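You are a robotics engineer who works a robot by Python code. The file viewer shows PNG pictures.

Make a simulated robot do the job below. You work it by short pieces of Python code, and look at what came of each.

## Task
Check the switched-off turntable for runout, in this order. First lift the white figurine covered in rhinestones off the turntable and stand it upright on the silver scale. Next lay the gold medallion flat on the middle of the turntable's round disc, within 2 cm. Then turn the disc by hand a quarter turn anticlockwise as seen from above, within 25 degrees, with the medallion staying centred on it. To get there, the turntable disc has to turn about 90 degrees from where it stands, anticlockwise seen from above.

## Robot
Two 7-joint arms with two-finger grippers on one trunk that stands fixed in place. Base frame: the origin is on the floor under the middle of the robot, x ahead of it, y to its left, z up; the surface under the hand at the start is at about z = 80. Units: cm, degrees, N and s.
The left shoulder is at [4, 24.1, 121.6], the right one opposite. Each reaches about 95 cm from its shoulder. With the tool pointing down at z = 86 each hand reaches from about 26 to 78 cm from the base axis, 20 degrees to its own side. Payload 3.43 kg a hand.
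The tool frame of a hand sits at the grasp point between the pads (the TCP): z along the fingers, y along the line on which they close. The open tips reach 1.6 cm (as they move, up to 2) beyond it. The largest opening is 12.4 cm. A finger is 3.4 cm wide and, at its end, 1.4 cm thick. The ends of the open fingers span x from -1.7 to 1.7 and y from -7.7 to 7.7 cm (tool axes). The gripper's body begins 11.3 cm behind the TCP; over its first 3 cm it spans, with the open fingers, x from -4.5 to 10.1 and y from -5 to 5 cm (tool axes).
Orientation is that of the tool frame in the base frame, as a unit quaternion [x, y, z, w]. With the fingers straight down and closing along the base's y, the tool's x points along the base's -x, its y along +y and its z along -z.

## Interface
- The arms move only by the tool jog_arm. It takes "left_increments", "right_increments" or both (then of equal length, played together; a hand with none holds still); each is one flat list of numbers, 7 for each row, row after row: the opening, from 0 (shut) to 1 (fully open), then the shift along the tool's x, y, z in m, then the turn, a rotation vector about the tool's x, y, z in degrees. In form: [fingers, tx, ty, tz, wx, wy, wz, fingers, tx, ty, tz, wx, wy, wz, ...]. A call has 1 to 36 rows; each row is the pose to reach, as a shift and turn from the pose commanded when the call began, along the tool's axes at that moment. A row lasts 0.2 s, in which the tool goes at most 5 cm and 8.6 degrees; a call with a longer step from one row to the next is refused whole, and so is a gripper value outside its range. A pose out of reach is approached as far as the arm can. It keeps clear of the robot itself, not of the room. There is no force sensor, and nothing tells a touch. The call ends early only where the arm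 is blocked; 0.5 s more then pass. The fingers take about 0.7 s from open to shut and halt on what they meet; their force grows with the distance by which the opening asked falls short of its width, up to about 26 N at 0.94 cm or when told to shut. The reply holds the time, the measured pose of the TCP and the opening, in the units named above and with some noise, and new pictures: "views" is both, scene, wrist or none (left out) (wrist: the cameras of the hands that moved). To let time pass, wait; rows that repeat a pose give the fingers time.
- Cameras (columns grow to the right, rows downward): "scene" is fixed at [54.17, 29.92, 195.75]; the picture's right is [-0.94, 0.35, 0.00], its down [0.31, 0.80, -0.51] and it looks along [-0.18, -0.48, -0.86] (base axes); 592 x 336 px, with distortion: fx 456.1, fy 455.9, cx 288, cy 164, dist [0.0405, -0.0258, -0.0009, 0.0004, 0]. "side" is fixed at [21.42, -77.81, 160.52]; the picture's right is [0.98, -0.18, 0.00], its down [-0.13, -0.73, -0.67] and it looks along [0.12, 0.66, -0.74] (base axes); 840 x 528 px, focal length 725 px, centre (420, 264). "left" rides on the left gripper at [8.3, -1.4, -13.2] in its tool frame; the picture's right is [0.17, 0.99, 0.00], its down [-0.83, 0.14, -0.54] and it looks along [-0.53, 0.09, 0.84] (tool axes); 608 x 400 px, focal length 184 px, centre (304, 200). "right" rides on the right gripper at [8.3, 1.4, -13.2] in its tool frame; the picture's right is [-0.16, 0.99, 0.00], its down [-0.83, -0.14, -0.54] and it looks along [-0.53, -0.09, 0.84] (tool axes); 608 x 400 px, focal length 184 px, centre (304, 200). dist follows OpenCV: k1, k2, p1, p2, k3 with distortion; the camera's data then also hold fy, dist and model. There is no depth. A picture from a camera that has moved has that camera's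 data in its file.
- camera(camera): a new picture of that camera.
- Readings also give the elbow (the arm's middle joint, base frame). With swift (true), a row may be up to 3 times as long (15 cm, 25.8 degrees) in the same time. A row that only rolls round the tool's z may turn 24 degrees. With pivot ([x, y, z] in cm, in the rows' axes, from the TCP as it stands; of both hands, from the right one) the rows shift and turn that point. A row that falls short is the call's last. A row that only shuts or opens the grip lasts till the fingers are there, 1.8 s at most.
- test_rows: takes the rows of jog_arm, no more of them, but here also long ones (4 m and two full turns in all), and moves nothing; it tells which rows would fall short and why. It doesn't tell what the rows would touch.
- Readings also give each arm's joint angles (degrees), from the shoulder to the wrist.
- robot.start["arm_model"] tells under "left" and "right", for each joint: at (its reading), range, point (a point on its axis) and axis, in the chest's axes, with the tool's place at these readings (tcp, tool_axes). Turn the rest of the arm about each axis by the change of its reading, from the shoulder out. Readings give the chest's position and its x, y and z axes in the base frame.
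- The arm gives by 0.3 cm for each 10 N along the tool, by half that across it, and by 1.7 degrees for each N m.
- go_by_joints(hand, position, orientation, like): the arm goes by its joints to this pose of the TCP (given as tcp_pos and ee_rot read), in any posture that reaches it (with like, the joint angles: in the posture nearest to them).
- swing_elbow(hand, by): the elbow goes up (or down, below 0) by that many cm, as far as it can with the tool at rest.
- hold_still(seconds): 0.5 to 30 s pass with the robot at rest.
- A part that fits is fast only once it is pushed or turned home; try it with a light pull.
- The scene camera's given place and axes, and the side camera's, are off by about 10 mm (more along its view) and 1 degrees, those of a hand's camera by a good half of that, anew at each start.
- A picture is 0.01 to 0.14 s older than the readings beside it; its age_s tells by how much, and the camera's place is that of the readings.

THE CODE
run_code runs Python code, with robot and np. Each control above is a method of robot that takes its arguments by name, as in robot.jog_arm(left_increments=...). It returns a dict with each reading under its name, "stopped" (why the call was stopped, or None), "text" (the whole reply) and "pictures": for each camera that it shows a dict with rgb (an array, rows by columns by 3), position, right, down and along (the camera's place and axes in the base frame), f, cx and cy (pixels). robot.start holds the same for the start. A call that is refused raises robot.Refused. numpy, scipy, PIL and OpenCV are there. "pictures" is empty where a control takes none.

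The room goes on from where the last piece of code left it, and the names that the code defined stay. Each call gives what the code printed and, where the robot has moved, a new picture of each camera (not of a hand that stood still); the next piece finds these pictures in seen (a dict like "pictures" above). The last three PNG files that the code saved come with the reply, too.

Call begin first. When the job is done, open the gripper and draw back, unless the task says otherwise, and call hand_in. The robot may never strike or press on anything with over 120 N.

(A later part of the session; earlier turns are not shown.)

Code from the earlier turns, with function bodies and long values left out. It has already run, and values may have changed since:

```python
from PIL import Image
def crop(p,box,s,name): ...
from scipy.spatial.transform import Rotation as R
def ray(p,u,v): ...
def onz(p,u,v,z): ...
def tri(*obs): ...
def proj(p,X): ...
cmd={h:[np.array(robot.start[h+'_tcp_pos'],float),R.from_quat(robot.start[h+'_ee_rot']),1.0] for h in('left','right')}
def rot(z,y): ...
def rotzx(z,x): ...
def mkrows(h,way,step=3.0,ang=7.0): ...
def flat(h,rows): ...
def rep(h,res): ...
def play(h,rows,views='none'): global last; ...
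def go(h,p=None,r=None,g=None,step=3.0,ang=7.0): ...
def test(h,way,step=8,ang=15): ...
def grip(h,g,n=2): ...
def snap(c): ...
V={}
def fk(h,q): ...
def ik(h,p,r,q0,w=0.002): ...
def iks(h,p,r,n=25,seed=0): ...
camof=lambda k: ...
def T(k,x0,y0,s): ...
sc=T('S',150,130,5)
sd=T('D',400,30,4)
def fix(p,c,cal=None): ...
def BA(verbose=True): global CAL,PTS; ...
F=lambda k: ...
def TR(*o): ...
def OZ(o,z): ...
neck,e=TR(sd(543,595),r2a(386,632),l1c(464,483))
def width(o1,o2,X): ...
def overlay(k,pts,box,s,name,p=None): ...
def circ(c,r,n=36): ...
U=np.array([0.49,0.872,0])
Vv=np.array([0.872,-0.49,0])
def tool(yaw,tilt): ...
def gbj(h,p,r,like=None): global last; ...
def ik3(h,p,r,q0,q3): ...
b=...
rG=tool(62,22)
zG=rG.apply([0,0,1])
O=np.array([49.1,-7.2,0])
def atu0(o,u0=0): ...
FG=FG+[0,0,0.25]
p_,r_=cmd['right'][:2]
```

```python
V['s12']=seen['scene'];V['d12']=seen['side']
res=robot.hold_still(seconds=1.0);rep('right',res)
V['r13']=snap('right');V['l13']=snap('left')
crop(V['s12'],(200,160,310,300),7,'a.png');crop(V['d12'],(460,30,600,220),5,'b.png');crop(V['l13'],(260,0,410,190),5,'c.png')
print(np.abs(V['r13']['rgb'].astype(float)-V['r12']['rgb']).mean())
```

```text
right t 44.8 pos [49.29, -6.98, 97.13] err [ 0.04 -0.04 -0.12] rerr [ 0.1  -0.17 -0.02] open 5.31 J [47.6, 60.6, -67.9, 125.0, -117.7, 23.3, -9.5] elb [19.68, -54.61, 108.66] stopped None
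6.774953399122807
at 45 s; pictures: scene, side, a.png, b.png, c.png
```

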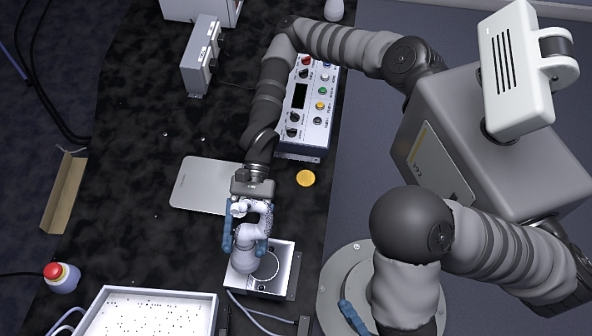

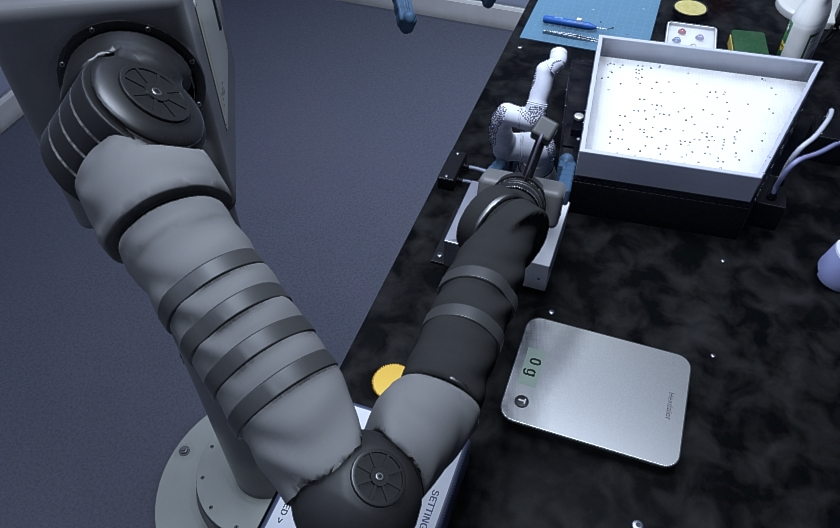

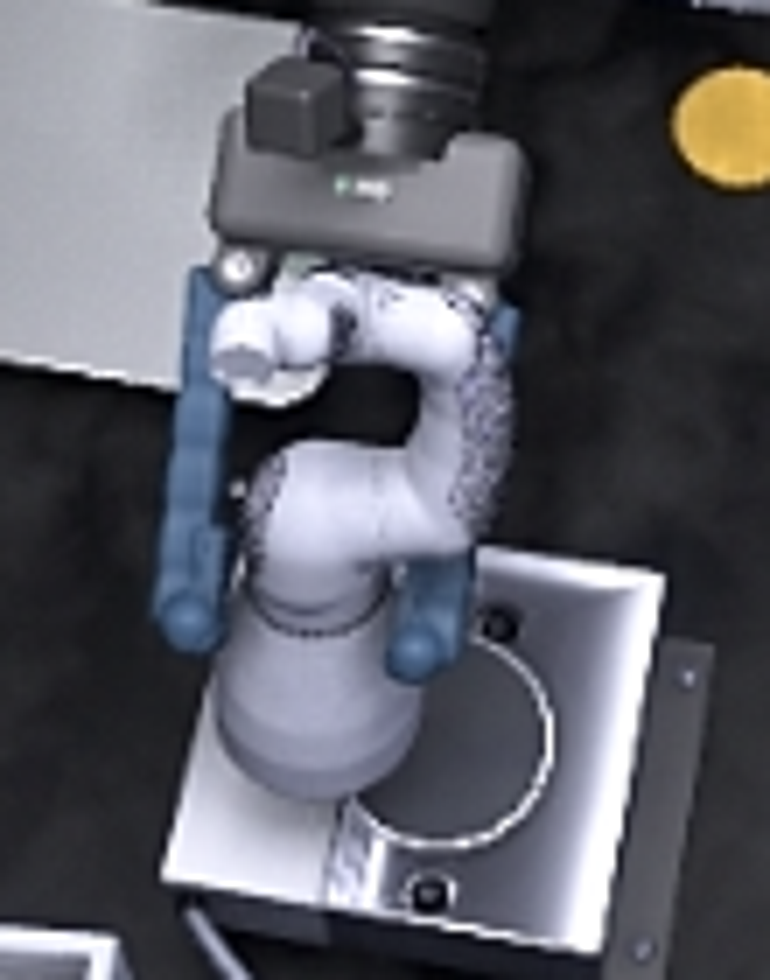

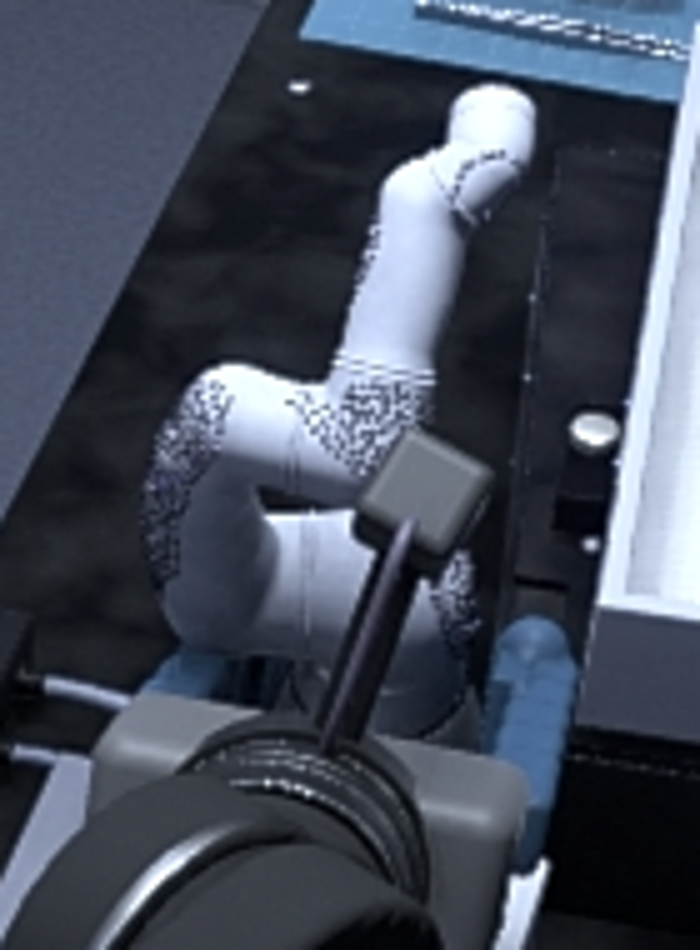

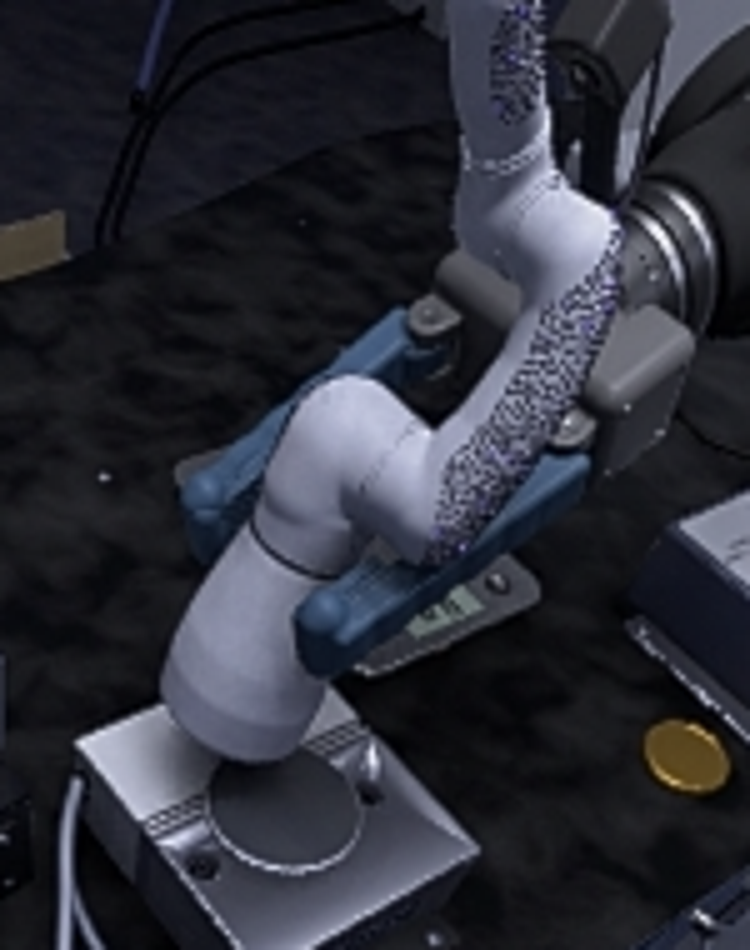

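```python
s12=T('s12',200,160,7);d12=T('d12',460,30,5);l13=T('l13',260,0,5)
tip2,e=TR(s12(245,342),d12(492,122));print(tip2,e)
ring2,e=TR(s12(318,580),l13(302,538));print(ring2,e)
bel2,e=TR(s12(319,695),l13(243,680));print(bel2,e)
def uvz(X): return np.array([(X-O)@U,(X-O)@Vv,X[2]])
tip1=TR(sd(668,115),sc(392,520))[0];ring1=neck;bel1=b
for a in(tip1,ring1,bel1,tip2,ring2,bel2):print(uvz(a))
for a,c in((tip1-bel1,tip2-bel2),(tip1-ring1,tip2-ring2),(ring1-bel1,ring2-bel2)):
    print([round(np.degrees(np.arctan2(x@U,x[2])),1) for x in(a,c)],[round(np.degrees(np.arctan2(x@Vv,x[2])),1) for x in(a,c)],np.linalg.norm(a),np.linalg.norm(c))
print(uvz(cmd['right'][0]))
```

```text
[ 49.47  -8.27 114.98] [0.12 0.12]
[48.95 -7.28 98.49] [0.02 0.02]
[49.75 -5.92 91.93] [0.05 0.05]
[  3.44   1.46 112.03]
[-0.07  0.06 95.14]
Traceback (most recent call last):
  File "code33", line 8, in <module>
    for a in(tip1,ring1,bel1,tip2,ring2,bel2):print(uvz(a))
                                                    ~~~^^^
  File "code33", line 6, in uvz
    def uvz(X): return np.array([(X-O)@U,(X-O)@Vv,X[2]])
                                  ~^~
ValueError: operands could not be broadcast together with shapes (7,) (3,)
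at 45 s; pictures: none, as the robot has not moved
```

```python
bel1=np.array([49.09,-7.08,88.31])
for a in(tip1,ring1,bel1,tip2,ring2,bel2):print(uvz(a))
for a,c in((tip1-bel1,tip2-bel2),(tip1-ring1,tip2-ring2),(ring1-bel1,ring2-bel2)):
    print([round(np.degrees(np.arctan2(x@U,x[2])),1) for x in(a,c)],[round(np.degrees(np.arctan2(x@Vv,x[2])),1) for x in(a,c)],np.linalg.norm(a),np.linalg.norm(c))
print(uvz(cmd['right'][0]))
```

```text
[  3.44   1.46 112.03]
[-0.07  0.06 95.14]
[ 0.1  -0.07 88.31]
[ -0.76   0.85 114.98]
[-0.14 -0.09 98.49]
[ 1.43 -0.06 91.93]
[np.float64(8.0), np.float64(-5.4)] [np.float64(3.7), np.float64(2.3)] 23.999517013951632 23.173990960740927
[np.float64(11.7), np.float64(-2.1)] [np.float64(4.7), np.float64(3.3)] 17.303462730129265 16.530166501309154
[np.float64(-1.4), np.float64(-13.5)] [np.float64(1.1), np.float64(-0.2)] 6.8342637360043765 6.745979370898051
[ 0.3  -0.   97.25]
at 45 s; pictures: none, as the robot has not moved
```

```python
SC=np.array([51.8,-33.0,0]);rP=tool(50,12)
t=test('right',[(FG+[0,0,4],tool(62,12),None),(SC+[0,0,97],rP,None),(SC+[0,0,89.4],None,None),(SC+[0,0,89.4]-9*rP.apply([0,0,1]),None,None)])
if 'every row' in t['text']:
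    go('right',FG+[0,0,4],tool(62,12),step=0.5,ang=1.2)
    V['r14']=snap('right');V['l14']=snap('left')
    crop(V['r14'],(180,60,420,300),4,'a.png');crop(V['l14'],(260,0,410,190),5,'c.png')
```

```text
8 every row is in reach
right t 47.1 pos [49.24, -7.0, 98.21] err [-0.01 -0.06 -0.04] rerr [0.03 0.14 0.01] open 5.31 J [47.4, 62.2, -72.8, 123.4, -96.9, 6.4, -23.9] elb [18.92, -55.03, 108.94] stopped None
at 47 s; pictures: scene, right, side, a.png, c.png
```

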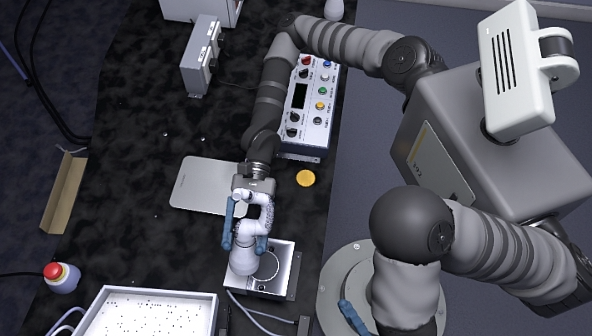

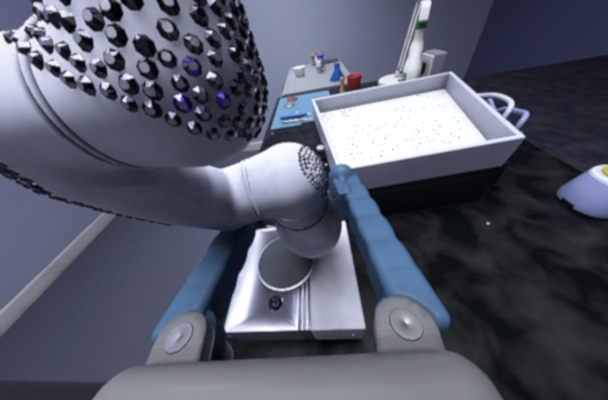

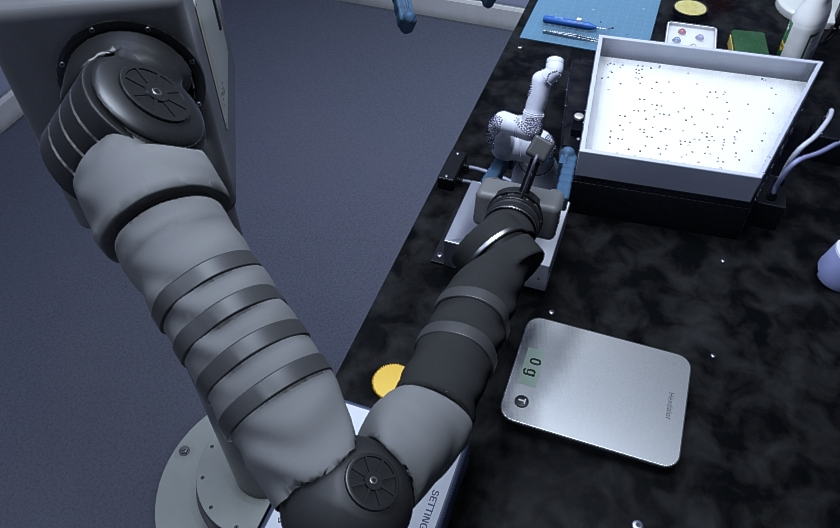

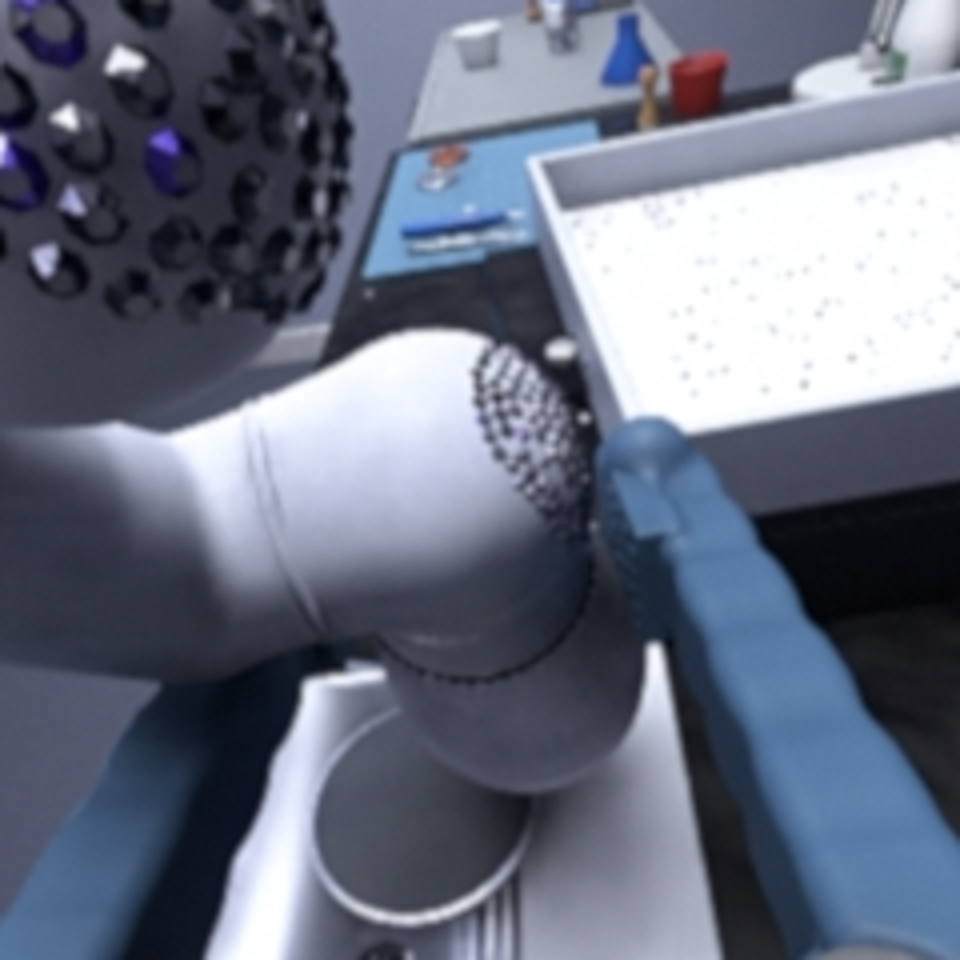

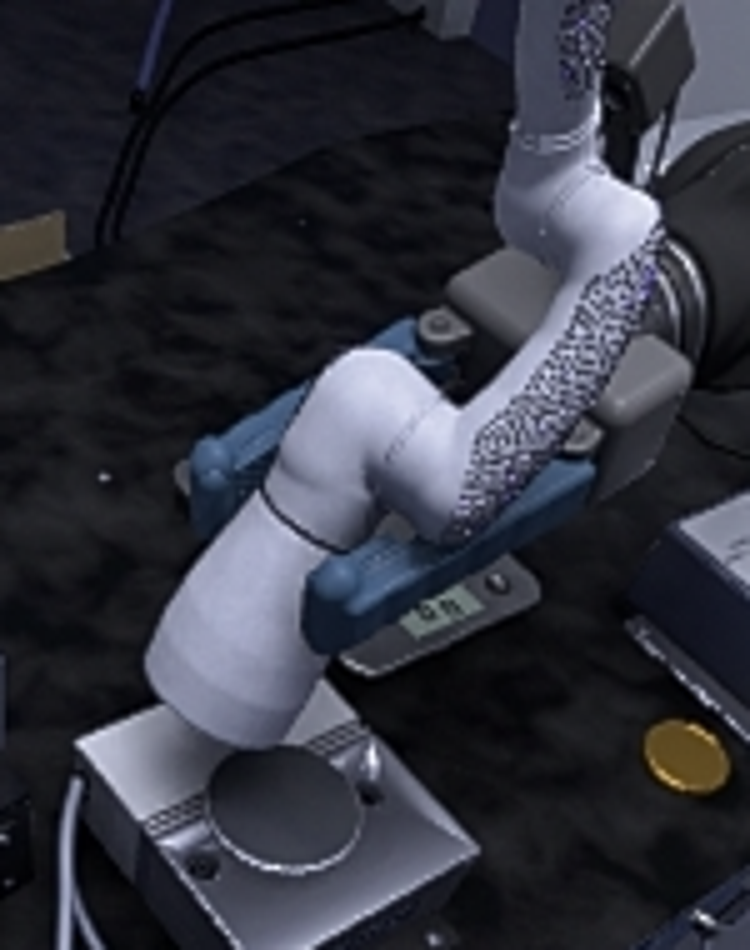

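```python
rP=tool(50,32)
t=test('right',[(FG+[0,0,4],tool(62,32),None),(SC+[0,0,97],rP,None),(SC+[0,0,89.4],None,None),(SC+[0,0,89.4]-9*rP.apply([0,0,1]),None,None)])
if 'every row' in t['text']:
    go('right',FG+[0,0,4],tool(62,32),step=0.5,ang=1.4)
    V['r14']=snap('right');V['l14']=snap('left')
    crop(V['r14'],(180,60,420,300),4,'a.png');crop(V['l14'],(260,0,410,190),5,'c.png')
```

```text
9 every row is in reach
right t 50.5 pos [49.2, -6.83, 98.15] err [-0.05  0.11 -0.1 ] rerr [-0.2  -0.15 -0.2 ] open 5.31 J [55.1, 58.6, -68.0, 127.0, -123.4, 41.6, -6.7] elb [22.33, -53.67, 110.23] stopped None
at 50 s; pictures: scene, right, side, a.png, c.png
```

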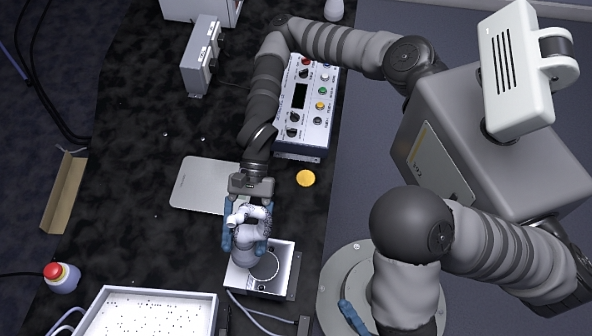

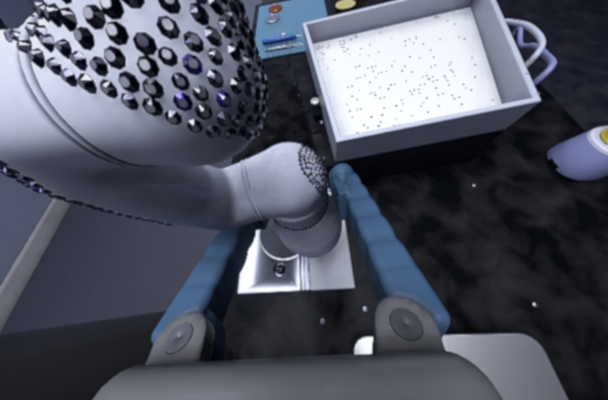

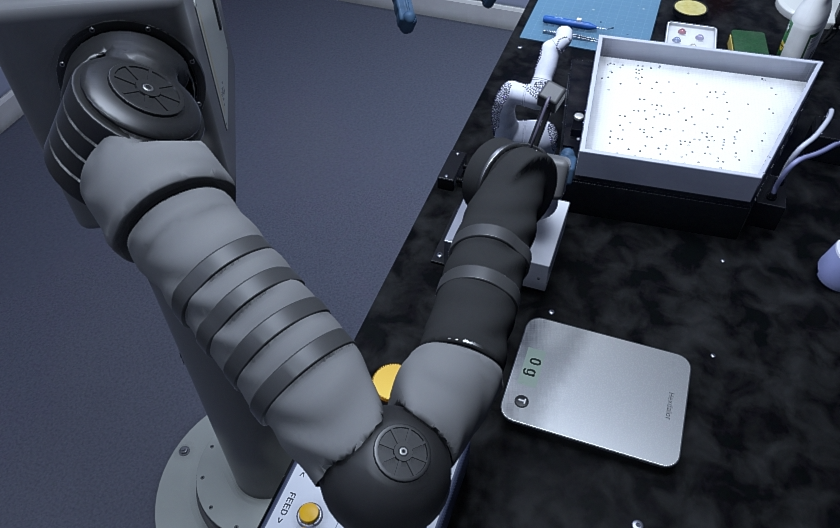

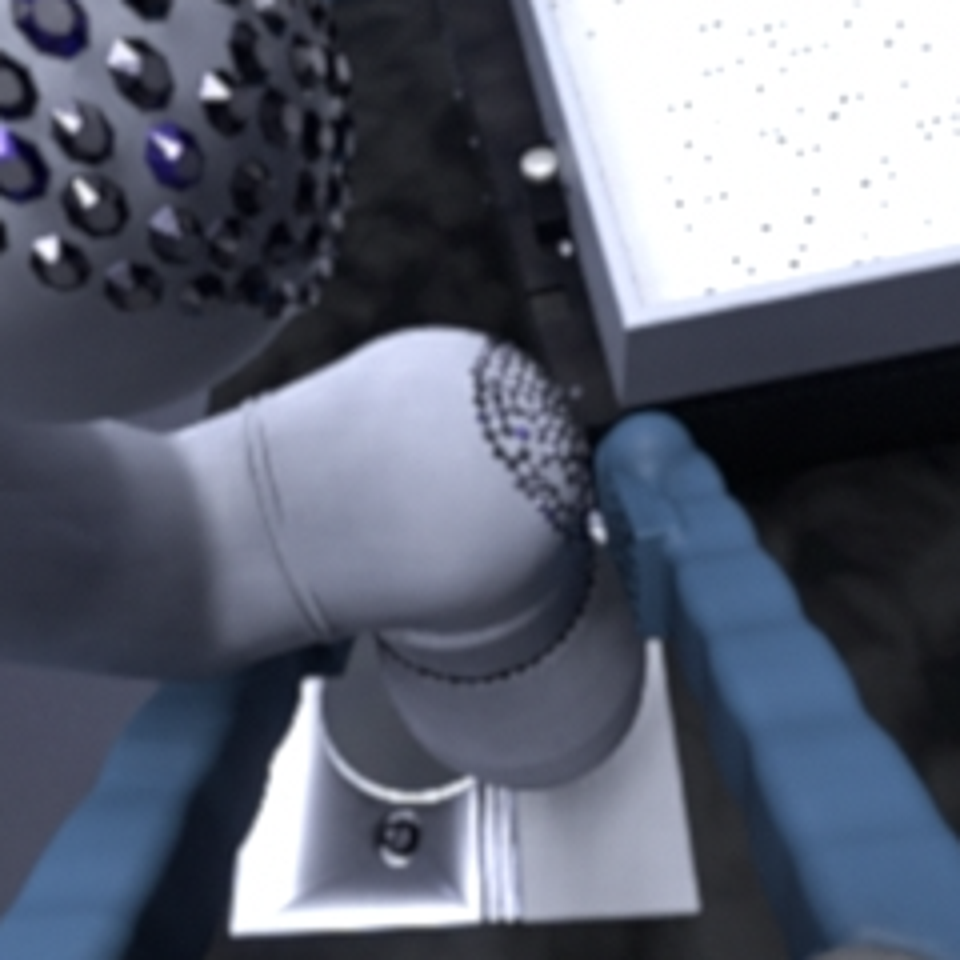

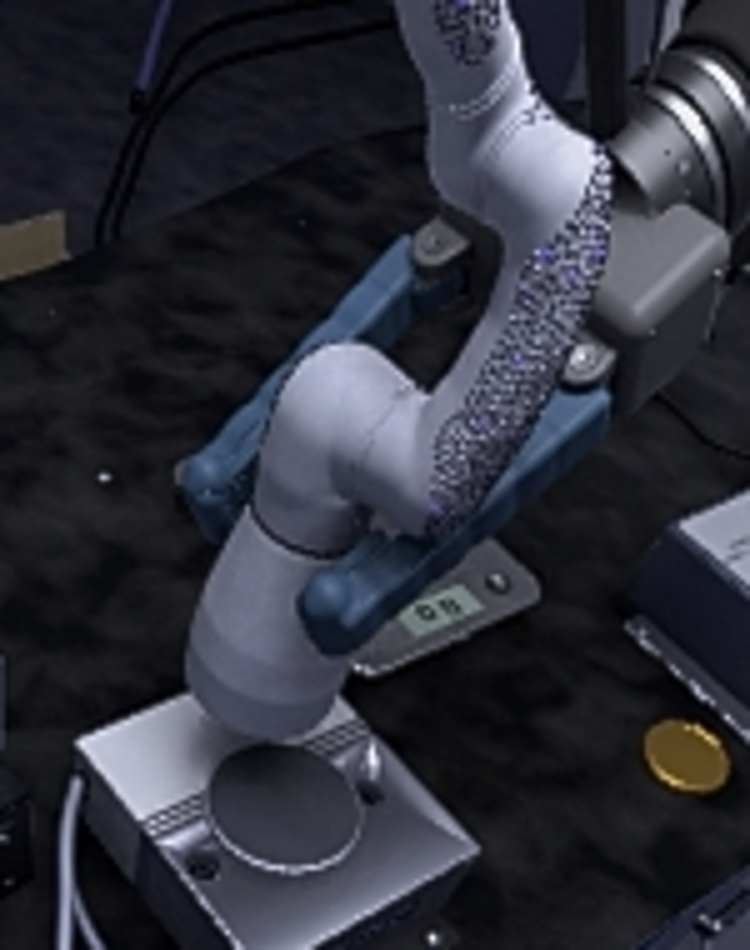

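```python
def smooth(h,p,r=None,n=20,g=None):
    p0,r0,g0=cmd[h];p=np.array(p,float);r=r0 if r is None else r;rv=(r0.inv()*r).as_rotvec();g=g0 if g is None else g
    rows=[]
    for i in range(1,n+1):
        t=i/n;s=t*t*(3-2*t);rows.append((p0+(p-p0)*s,r0*R.from_rotvec(rv*s),g))
    return play(h,rows)
smooth('right',SC+[0,0,97],tool(50,30),n=30)
smooth('right',SC+[0,0,92.5],tool(50,32),n=12)
V['r15']=snap('right');V['l15']=snap('left');V['s15']=snap('scene');V['d15']=snap('side')
crop(V['s15'],(160,110,290,240),7,'a.png');crop(V['l15'],(290,0,410,150),6,'c.png')
```

```text
right t 56.7 pos [51.85, -33.0, 96.87] err [ 0.05  0.   -0.13] rerr [0.01 0.25 0.23] open 5.31 J [39.2, 86.6, -57.6, 112.1, -54.2, 30.6, -70.5] elb [8.42, -60.37, 118.83] stopped None
right t 59.4 pos [51.78, -32.95, 92.66] err [-0.02  0.05  0.16] rerr [-0.23  0.13 -0.18] open 5.31 J [36.9, 83.7, -59.6, 110.0, -57.0, 28.1, -70.4] elb [9.05, -60.16, 117.5] stopped None
at 59 s; pictures: scene, right, side, a.png, c.png
```

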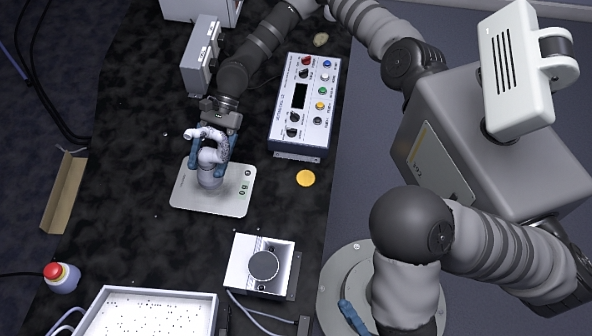

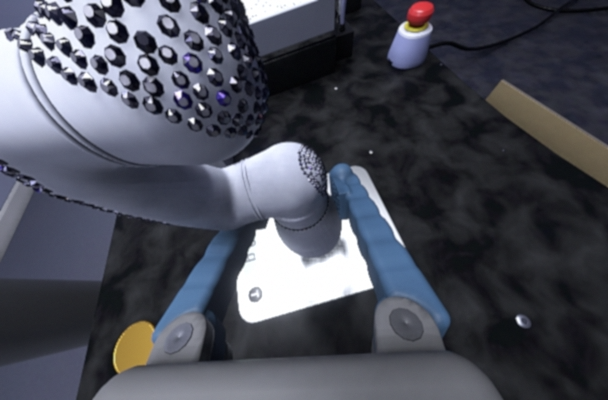

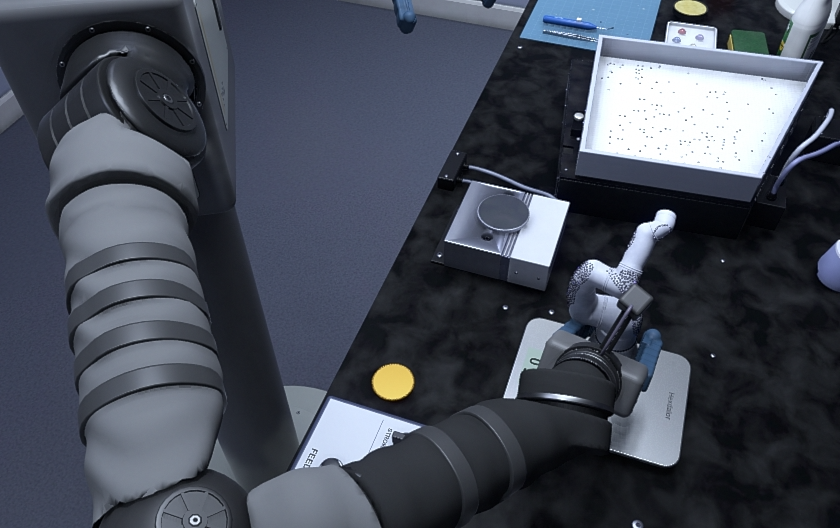

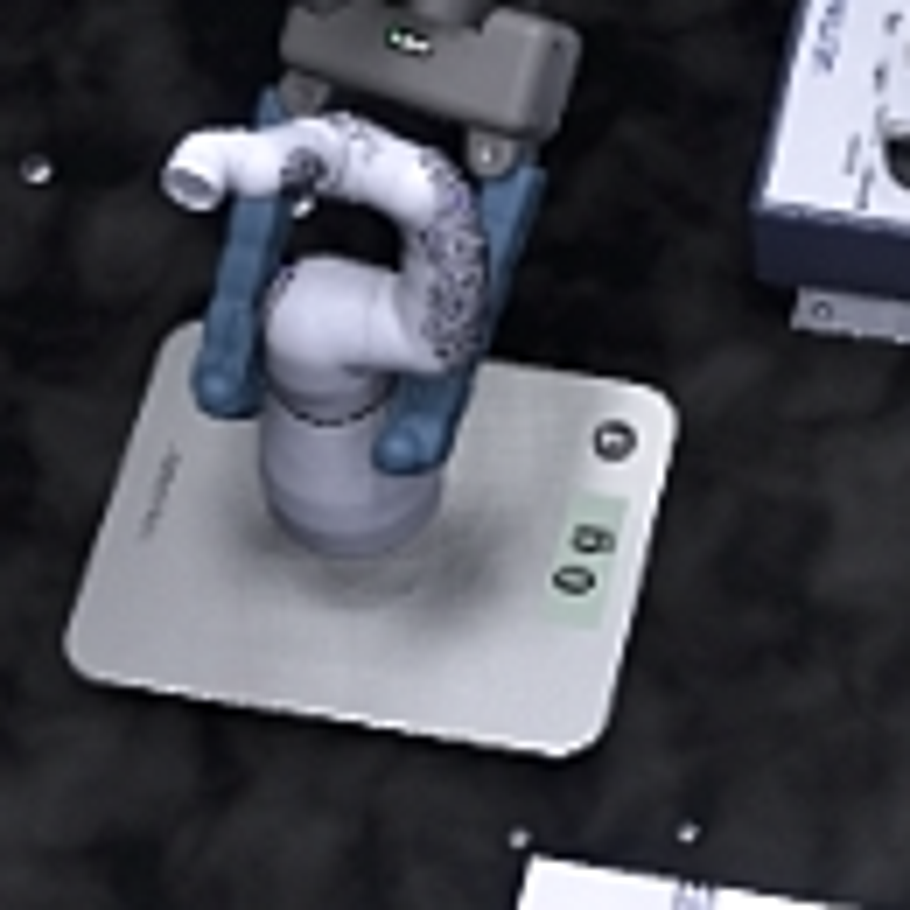

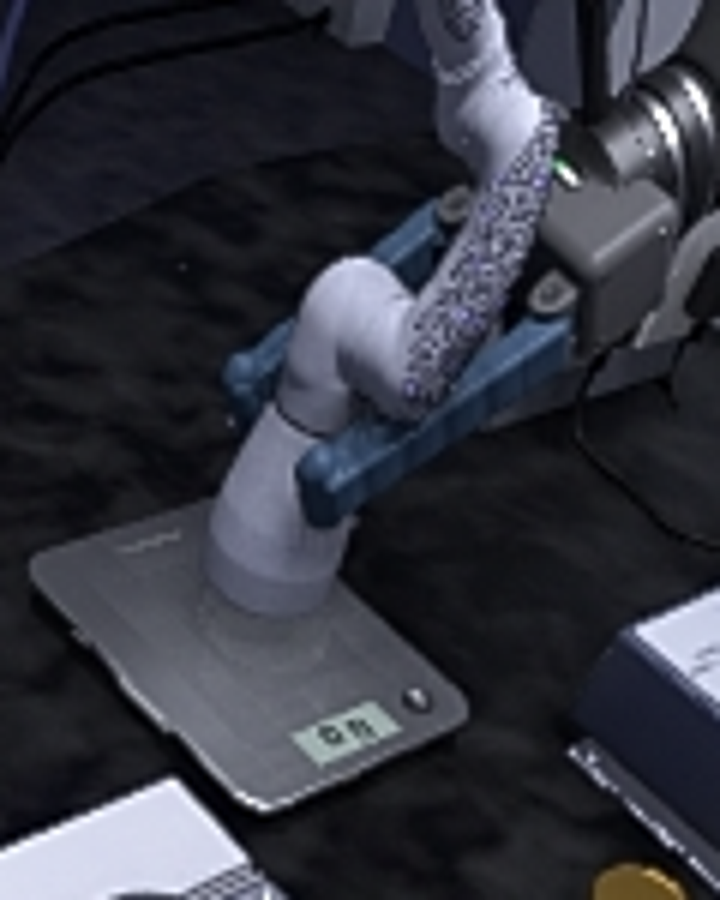

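```python
def strip(ps,box,s,name,rot90=0):
    ims=[np.array(Image.fromarray(np.asarray(p['rgb']).astype(np.uint8)).crop(box).resize(((box[2]-box[0])*s,(box[3]-box[1])*s),Image.BICUBIC)) for p in ps]
    ims=[np.rot90(i,rot90) for i in ims]
    Image.fromarray(np.hstack(ims)).save(name)
smooth('right',SC+[0,0,90.4],tool(50,33.5),n=10)
ps=[snap('scene')];rs=[snap('right')]
for z in(90.0,89.7):
    go('right',SC+[0,0,z],step=0.15);ps.append(snap('scene'));rs.append(snap('right'))
strip(ps,(190,150,260,215),6,'a.png');strip(rs,(200,100,380,300),2,'b.png')
```

```text
right t 61.5 pos [51.79, -32.97, 90.44] err [-0.01  0.03  0.04] rerr [-0.02  0.2  -0.17] open 5.31 J [36.4, 82.2, -60.7, 108.7, -59.4, 27.9, -69.6] elb [9.84, -59.99, 116.32] stopped None
right t 62.3 pos [51.72, -33.0, 89.94] err [-0.08  0.   -0.06] rerr [-0.02  0.2  -0.17] open 5.31 J [36.0, 82.0, -60.7, 108.4, -58.9, 27.6, -70.2] elb [10.06, -59.92, 116.25] stopped None
right t 63.0 pos [51.75, -32.94, 89.75] err [-0.05  0.06  0.05] rerr [-0.02  0.2  -0.17] open 5.31 J [35.6, 81.8, -60.7, 108.1, -58.5, 27.5, -70.8] elb [9.86, -60.09, 116.17] stopped None
at 63 s; pictures: scene, right, side, a.png, b.png
```

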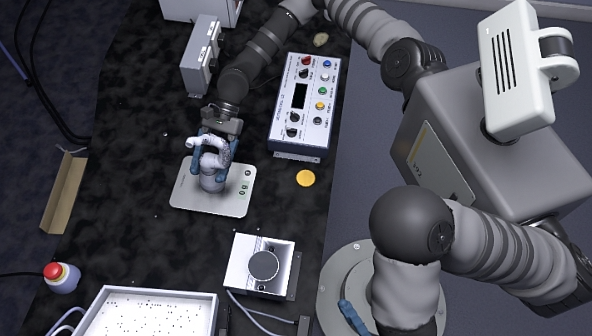

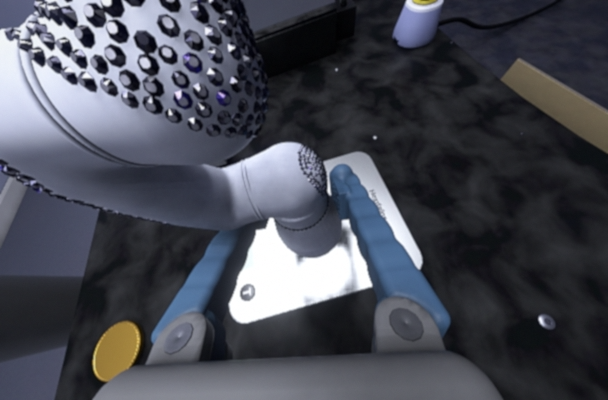

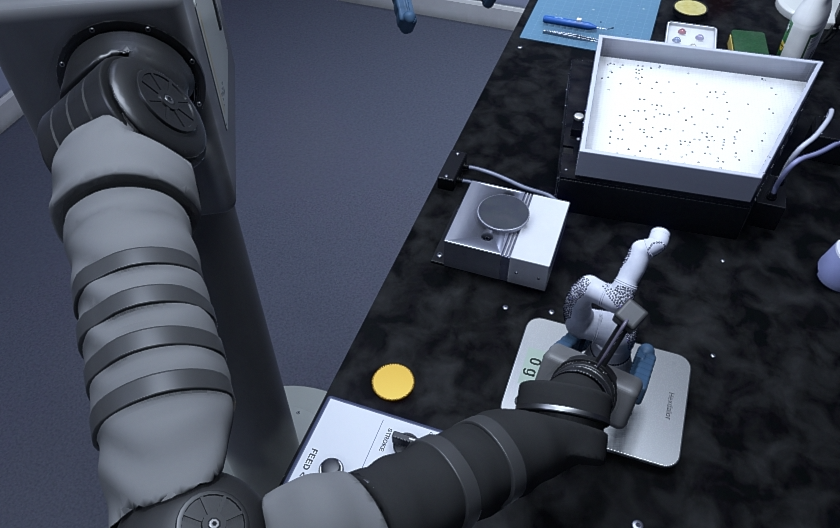

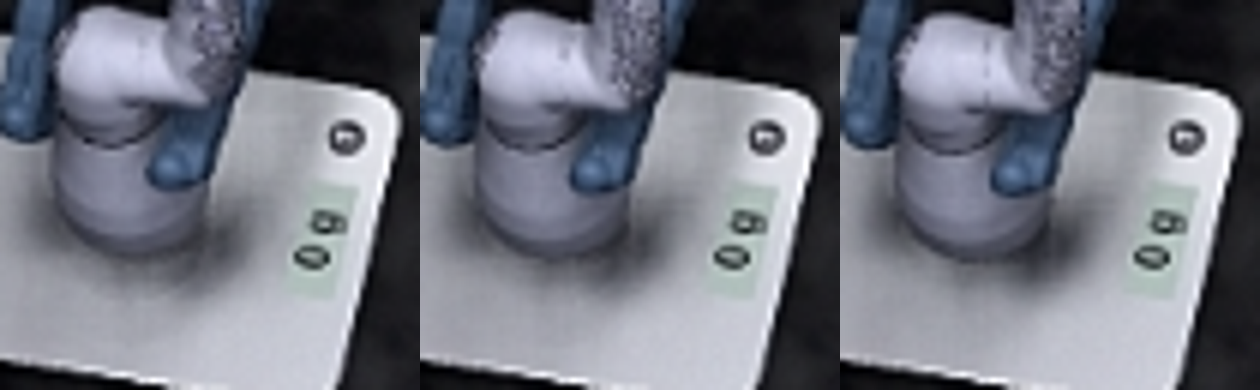

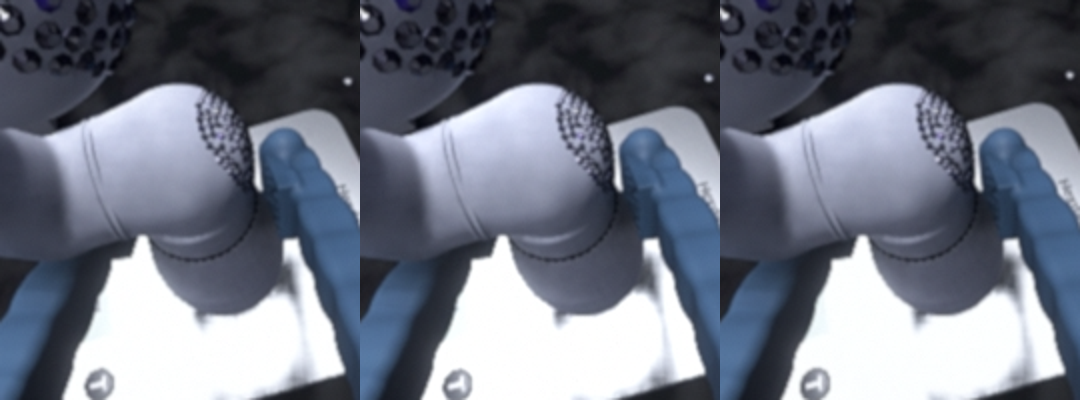

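```python
ps=[];rs=[snap('right')]
for z in(89.45,89.2):
    go('right',SC+[0,0,z],step=0.13);ps.append(snap('scene'));rs.append(snap('right'))
strip(ps,(190,150,260,215),6,'a.png');strip(rs,(150,60,380,300),2,'b.png')
```

```text
right t 63.9 pos [51.83, -32.95, 89.39] err [ 0.03  0.05 -0.06] rerr [-0.02  0.2  -0.17] open 5.31 J [35.5, 81.4, -60.7, 107.8, -58.5, 27.4, -71.1] elb [10.0, -59.91, 115.81] stopped None
right t 64.5 pos [51.85, -33.0, 89.38] err [0.05 0.   0.18] rerr [ 0.03  0.33 -0.09] open 5.28 J [35.5, 81.4, -60.7, 107.6, -58.6, 27.7, -71.0] elb [10.0, -59.91, 115.81] stopped None
at 64 s; pictures: scene, right, side, a.png, b.png
```

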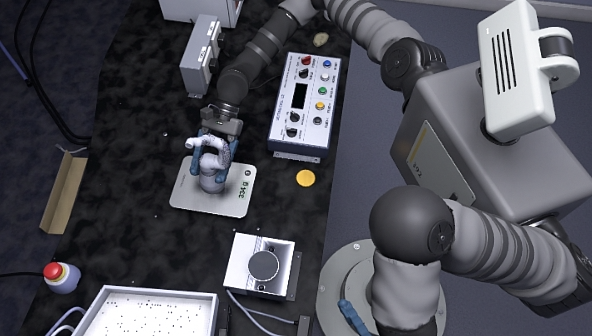

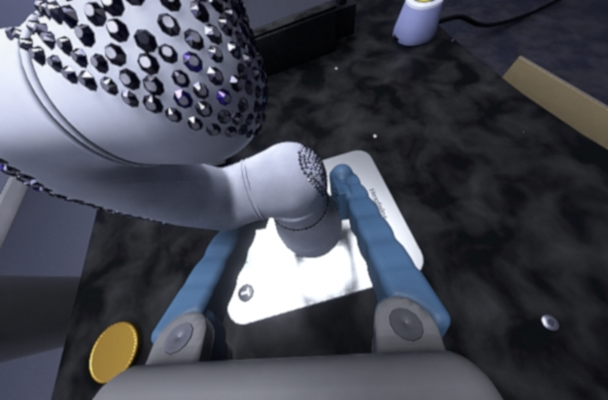

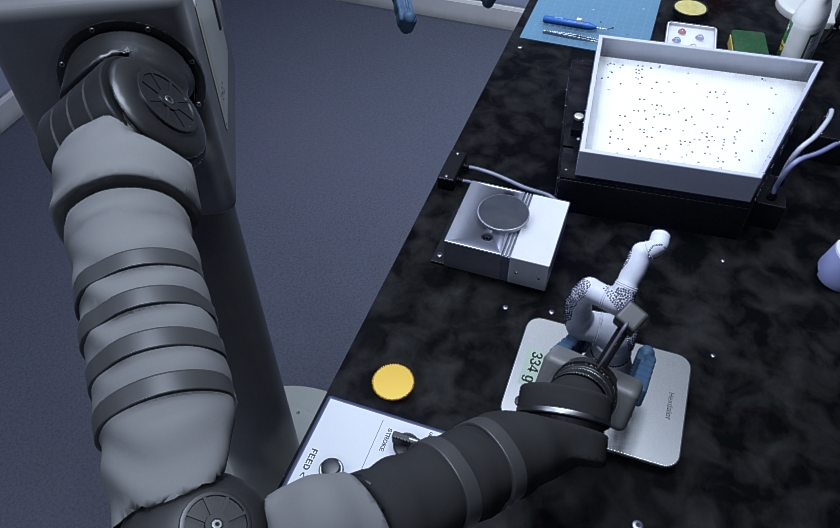

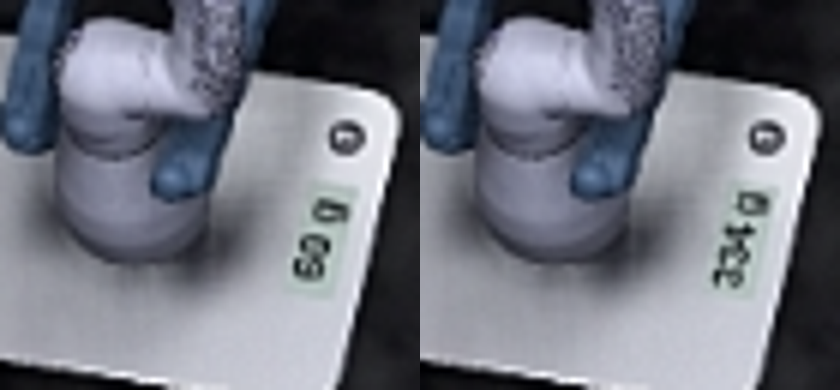

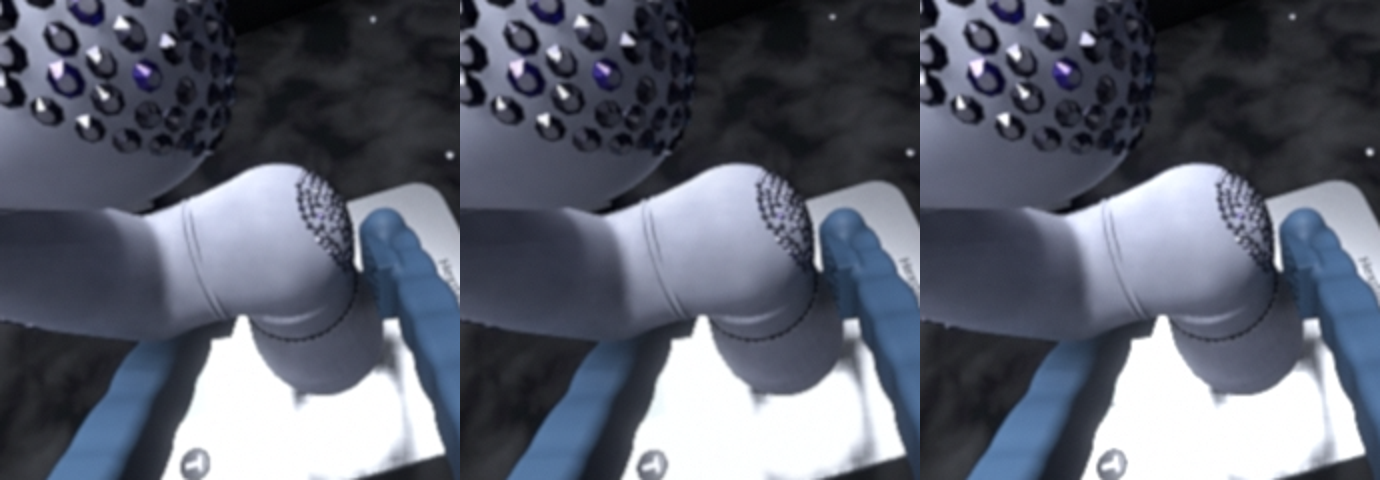

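```python
fw=np.array([np.cos(np.radians(50)),np.sin(np.radians(50)),0])
go('right',SC+[0,0,89.1]+0.15*fw,step=0.1)
ps=[snap('scene')];rs=[snap('right')]
p_,r_=cmd['right'][:2]
play('right',[(p_,r_,g) for g in(0.36,0.39,0.42,0.45,0.48,0.51,0.54,0.54)])
ps.append(snap('scene'));rs.append(snap('right'))
go('right',SC+[0,0,88.6]+0.15*fw,g=0.58,step=0.2)
ps.append(snap('scene'));rs.append(snap('right'))
strip(ps,(180,130,260,215),5,'a.png');strip(rs,(150,60,380,300),2,'b.png')
```

```text
right t 64.9 pos [51.88, -32.96, 89.37] err [-0.02 -0.07  0.27] rerr [ 0.1   0.19 -0.07] open 5.28 J [35.3, 81.3, -60.6, 107.6, -58.2, 27.5, -71.4] elb [9.95, -59.65, 115.83] stopped None
right t 67.1 pos [52.03, -32.72, 89.07] err [ 0.13  0.17 -0.03] rerr [ 0.04 -0.29 -0.07] open 6.66 J [35.0, 80.9, -60.6, 107.4, -58.0, 27.0, -72.0] elb [10.2, -59.96, 115.41] stopped None
right t 68.2 pos [51.95, -32.9, 88.64] err [ 0.05 -0.01  0.04] rerr [ 0.04 -0.29 -0.07] open 7.17 J [38.4, 80.9, -65.1, 106.9, -55.2, 26.0, -74.3] elb [10.42, -59.96, 115.41] stopped None
at 68 s; pictures: scene, right, side, a.png, b.png
```

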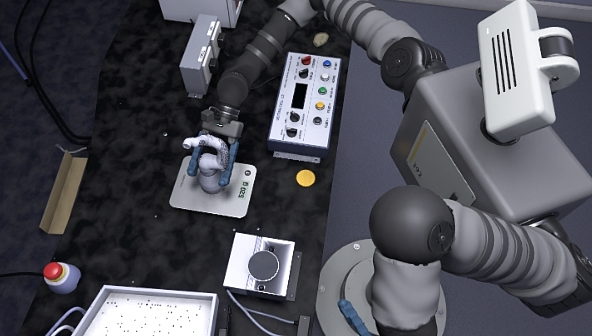

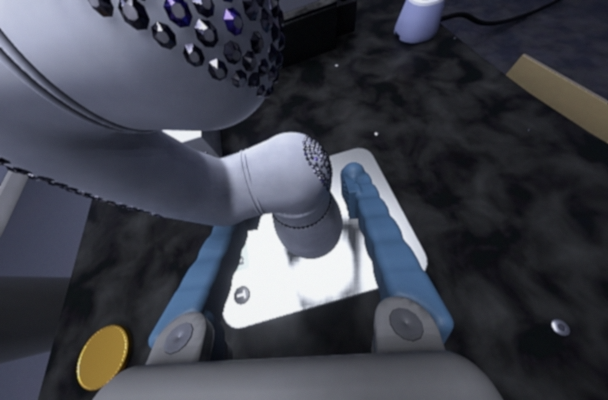

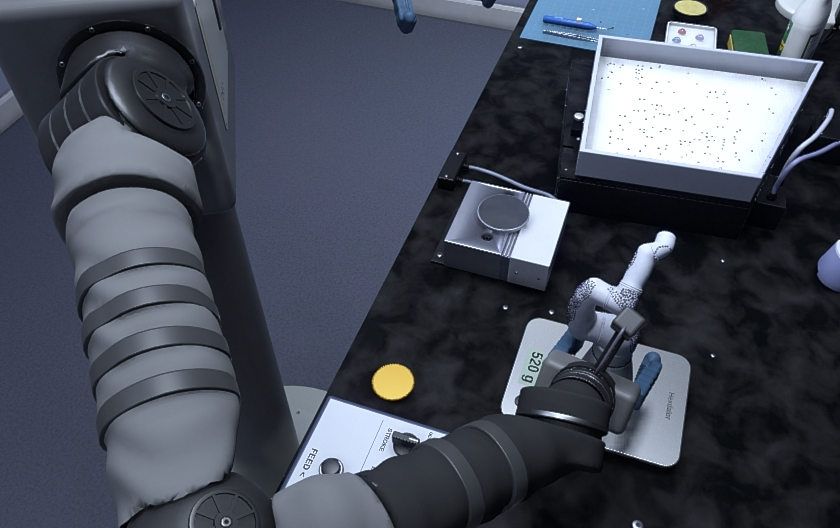

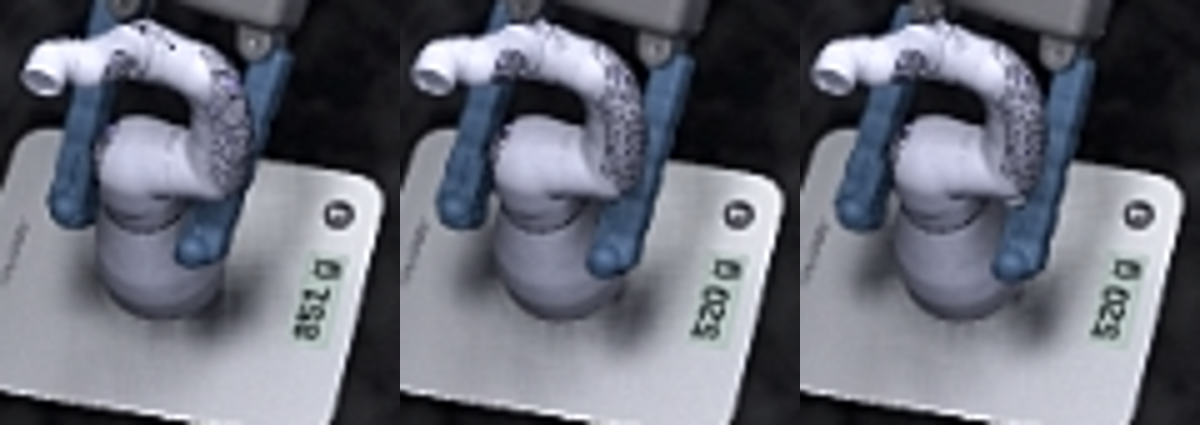

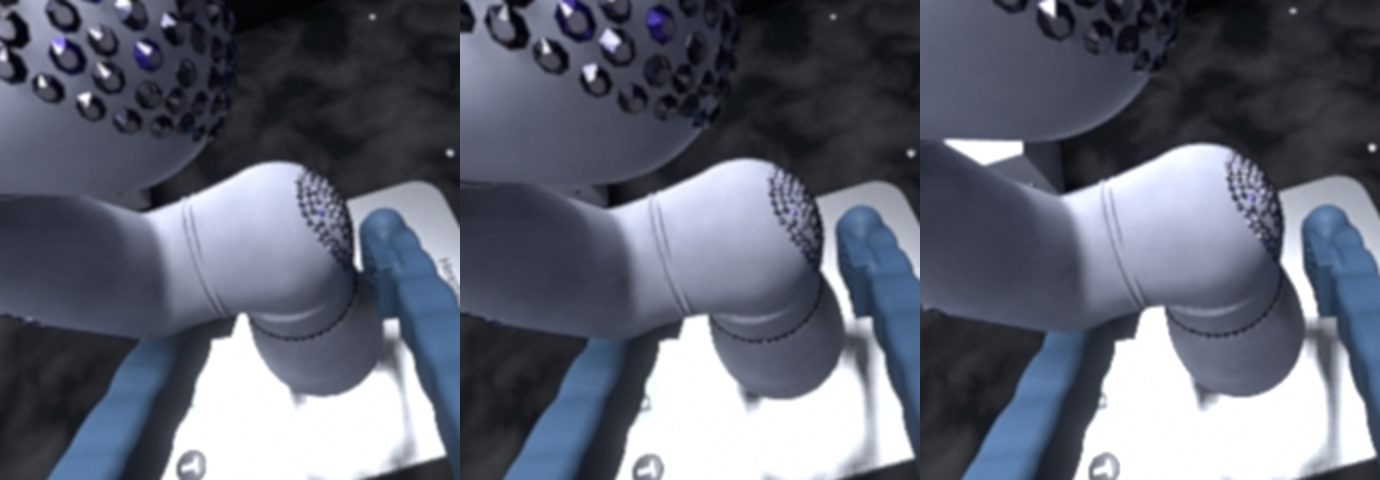

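```python
p0=cmd['right'][0].copy()
grip('right',0.72,3)
smooth('right',p0-6*fw+[0,0,2.0],n=12)
smooth('right',p0-10*fw+[0,0,8.0],n=8)
V['r16']=snap('right')
```

```text
right t 69.3 pos [51.95, -32.9, 88.64] err [ 0.05 -0.01  0.04] rerr [ 0.04 -0.29 -0.07] open 8.96 J [38.4, 80.9, -65.1, 106.9, -55.2, 26.1, -74.3] elb [10.4, -60.18, 115.65] stopped None
right t 72.3 pos [48.03, -37.37, 90.55] err [-0.01  0.11 -0.05] rerr [ 0.11 -0.31 -0.22] open 8.96 J [32.7, 90.4, -62.5, 108.8, -36.6, 29.2, -93.5] elb [6.62, -60.73, 120.35] stopped None
right t 74.3 pos [45.43, -40.63, 96.64] err [-0.04 -0.08  0.04] rerr [-0.08 -0.28 -0.16] open 8.96 J [35.1, 100.4, -61.9, 112.2, -30.7, 35.6, -98.0] elb [2.85, -60.94, 125.73] stopped None
at 74 s; pictures: scene, right, side
```

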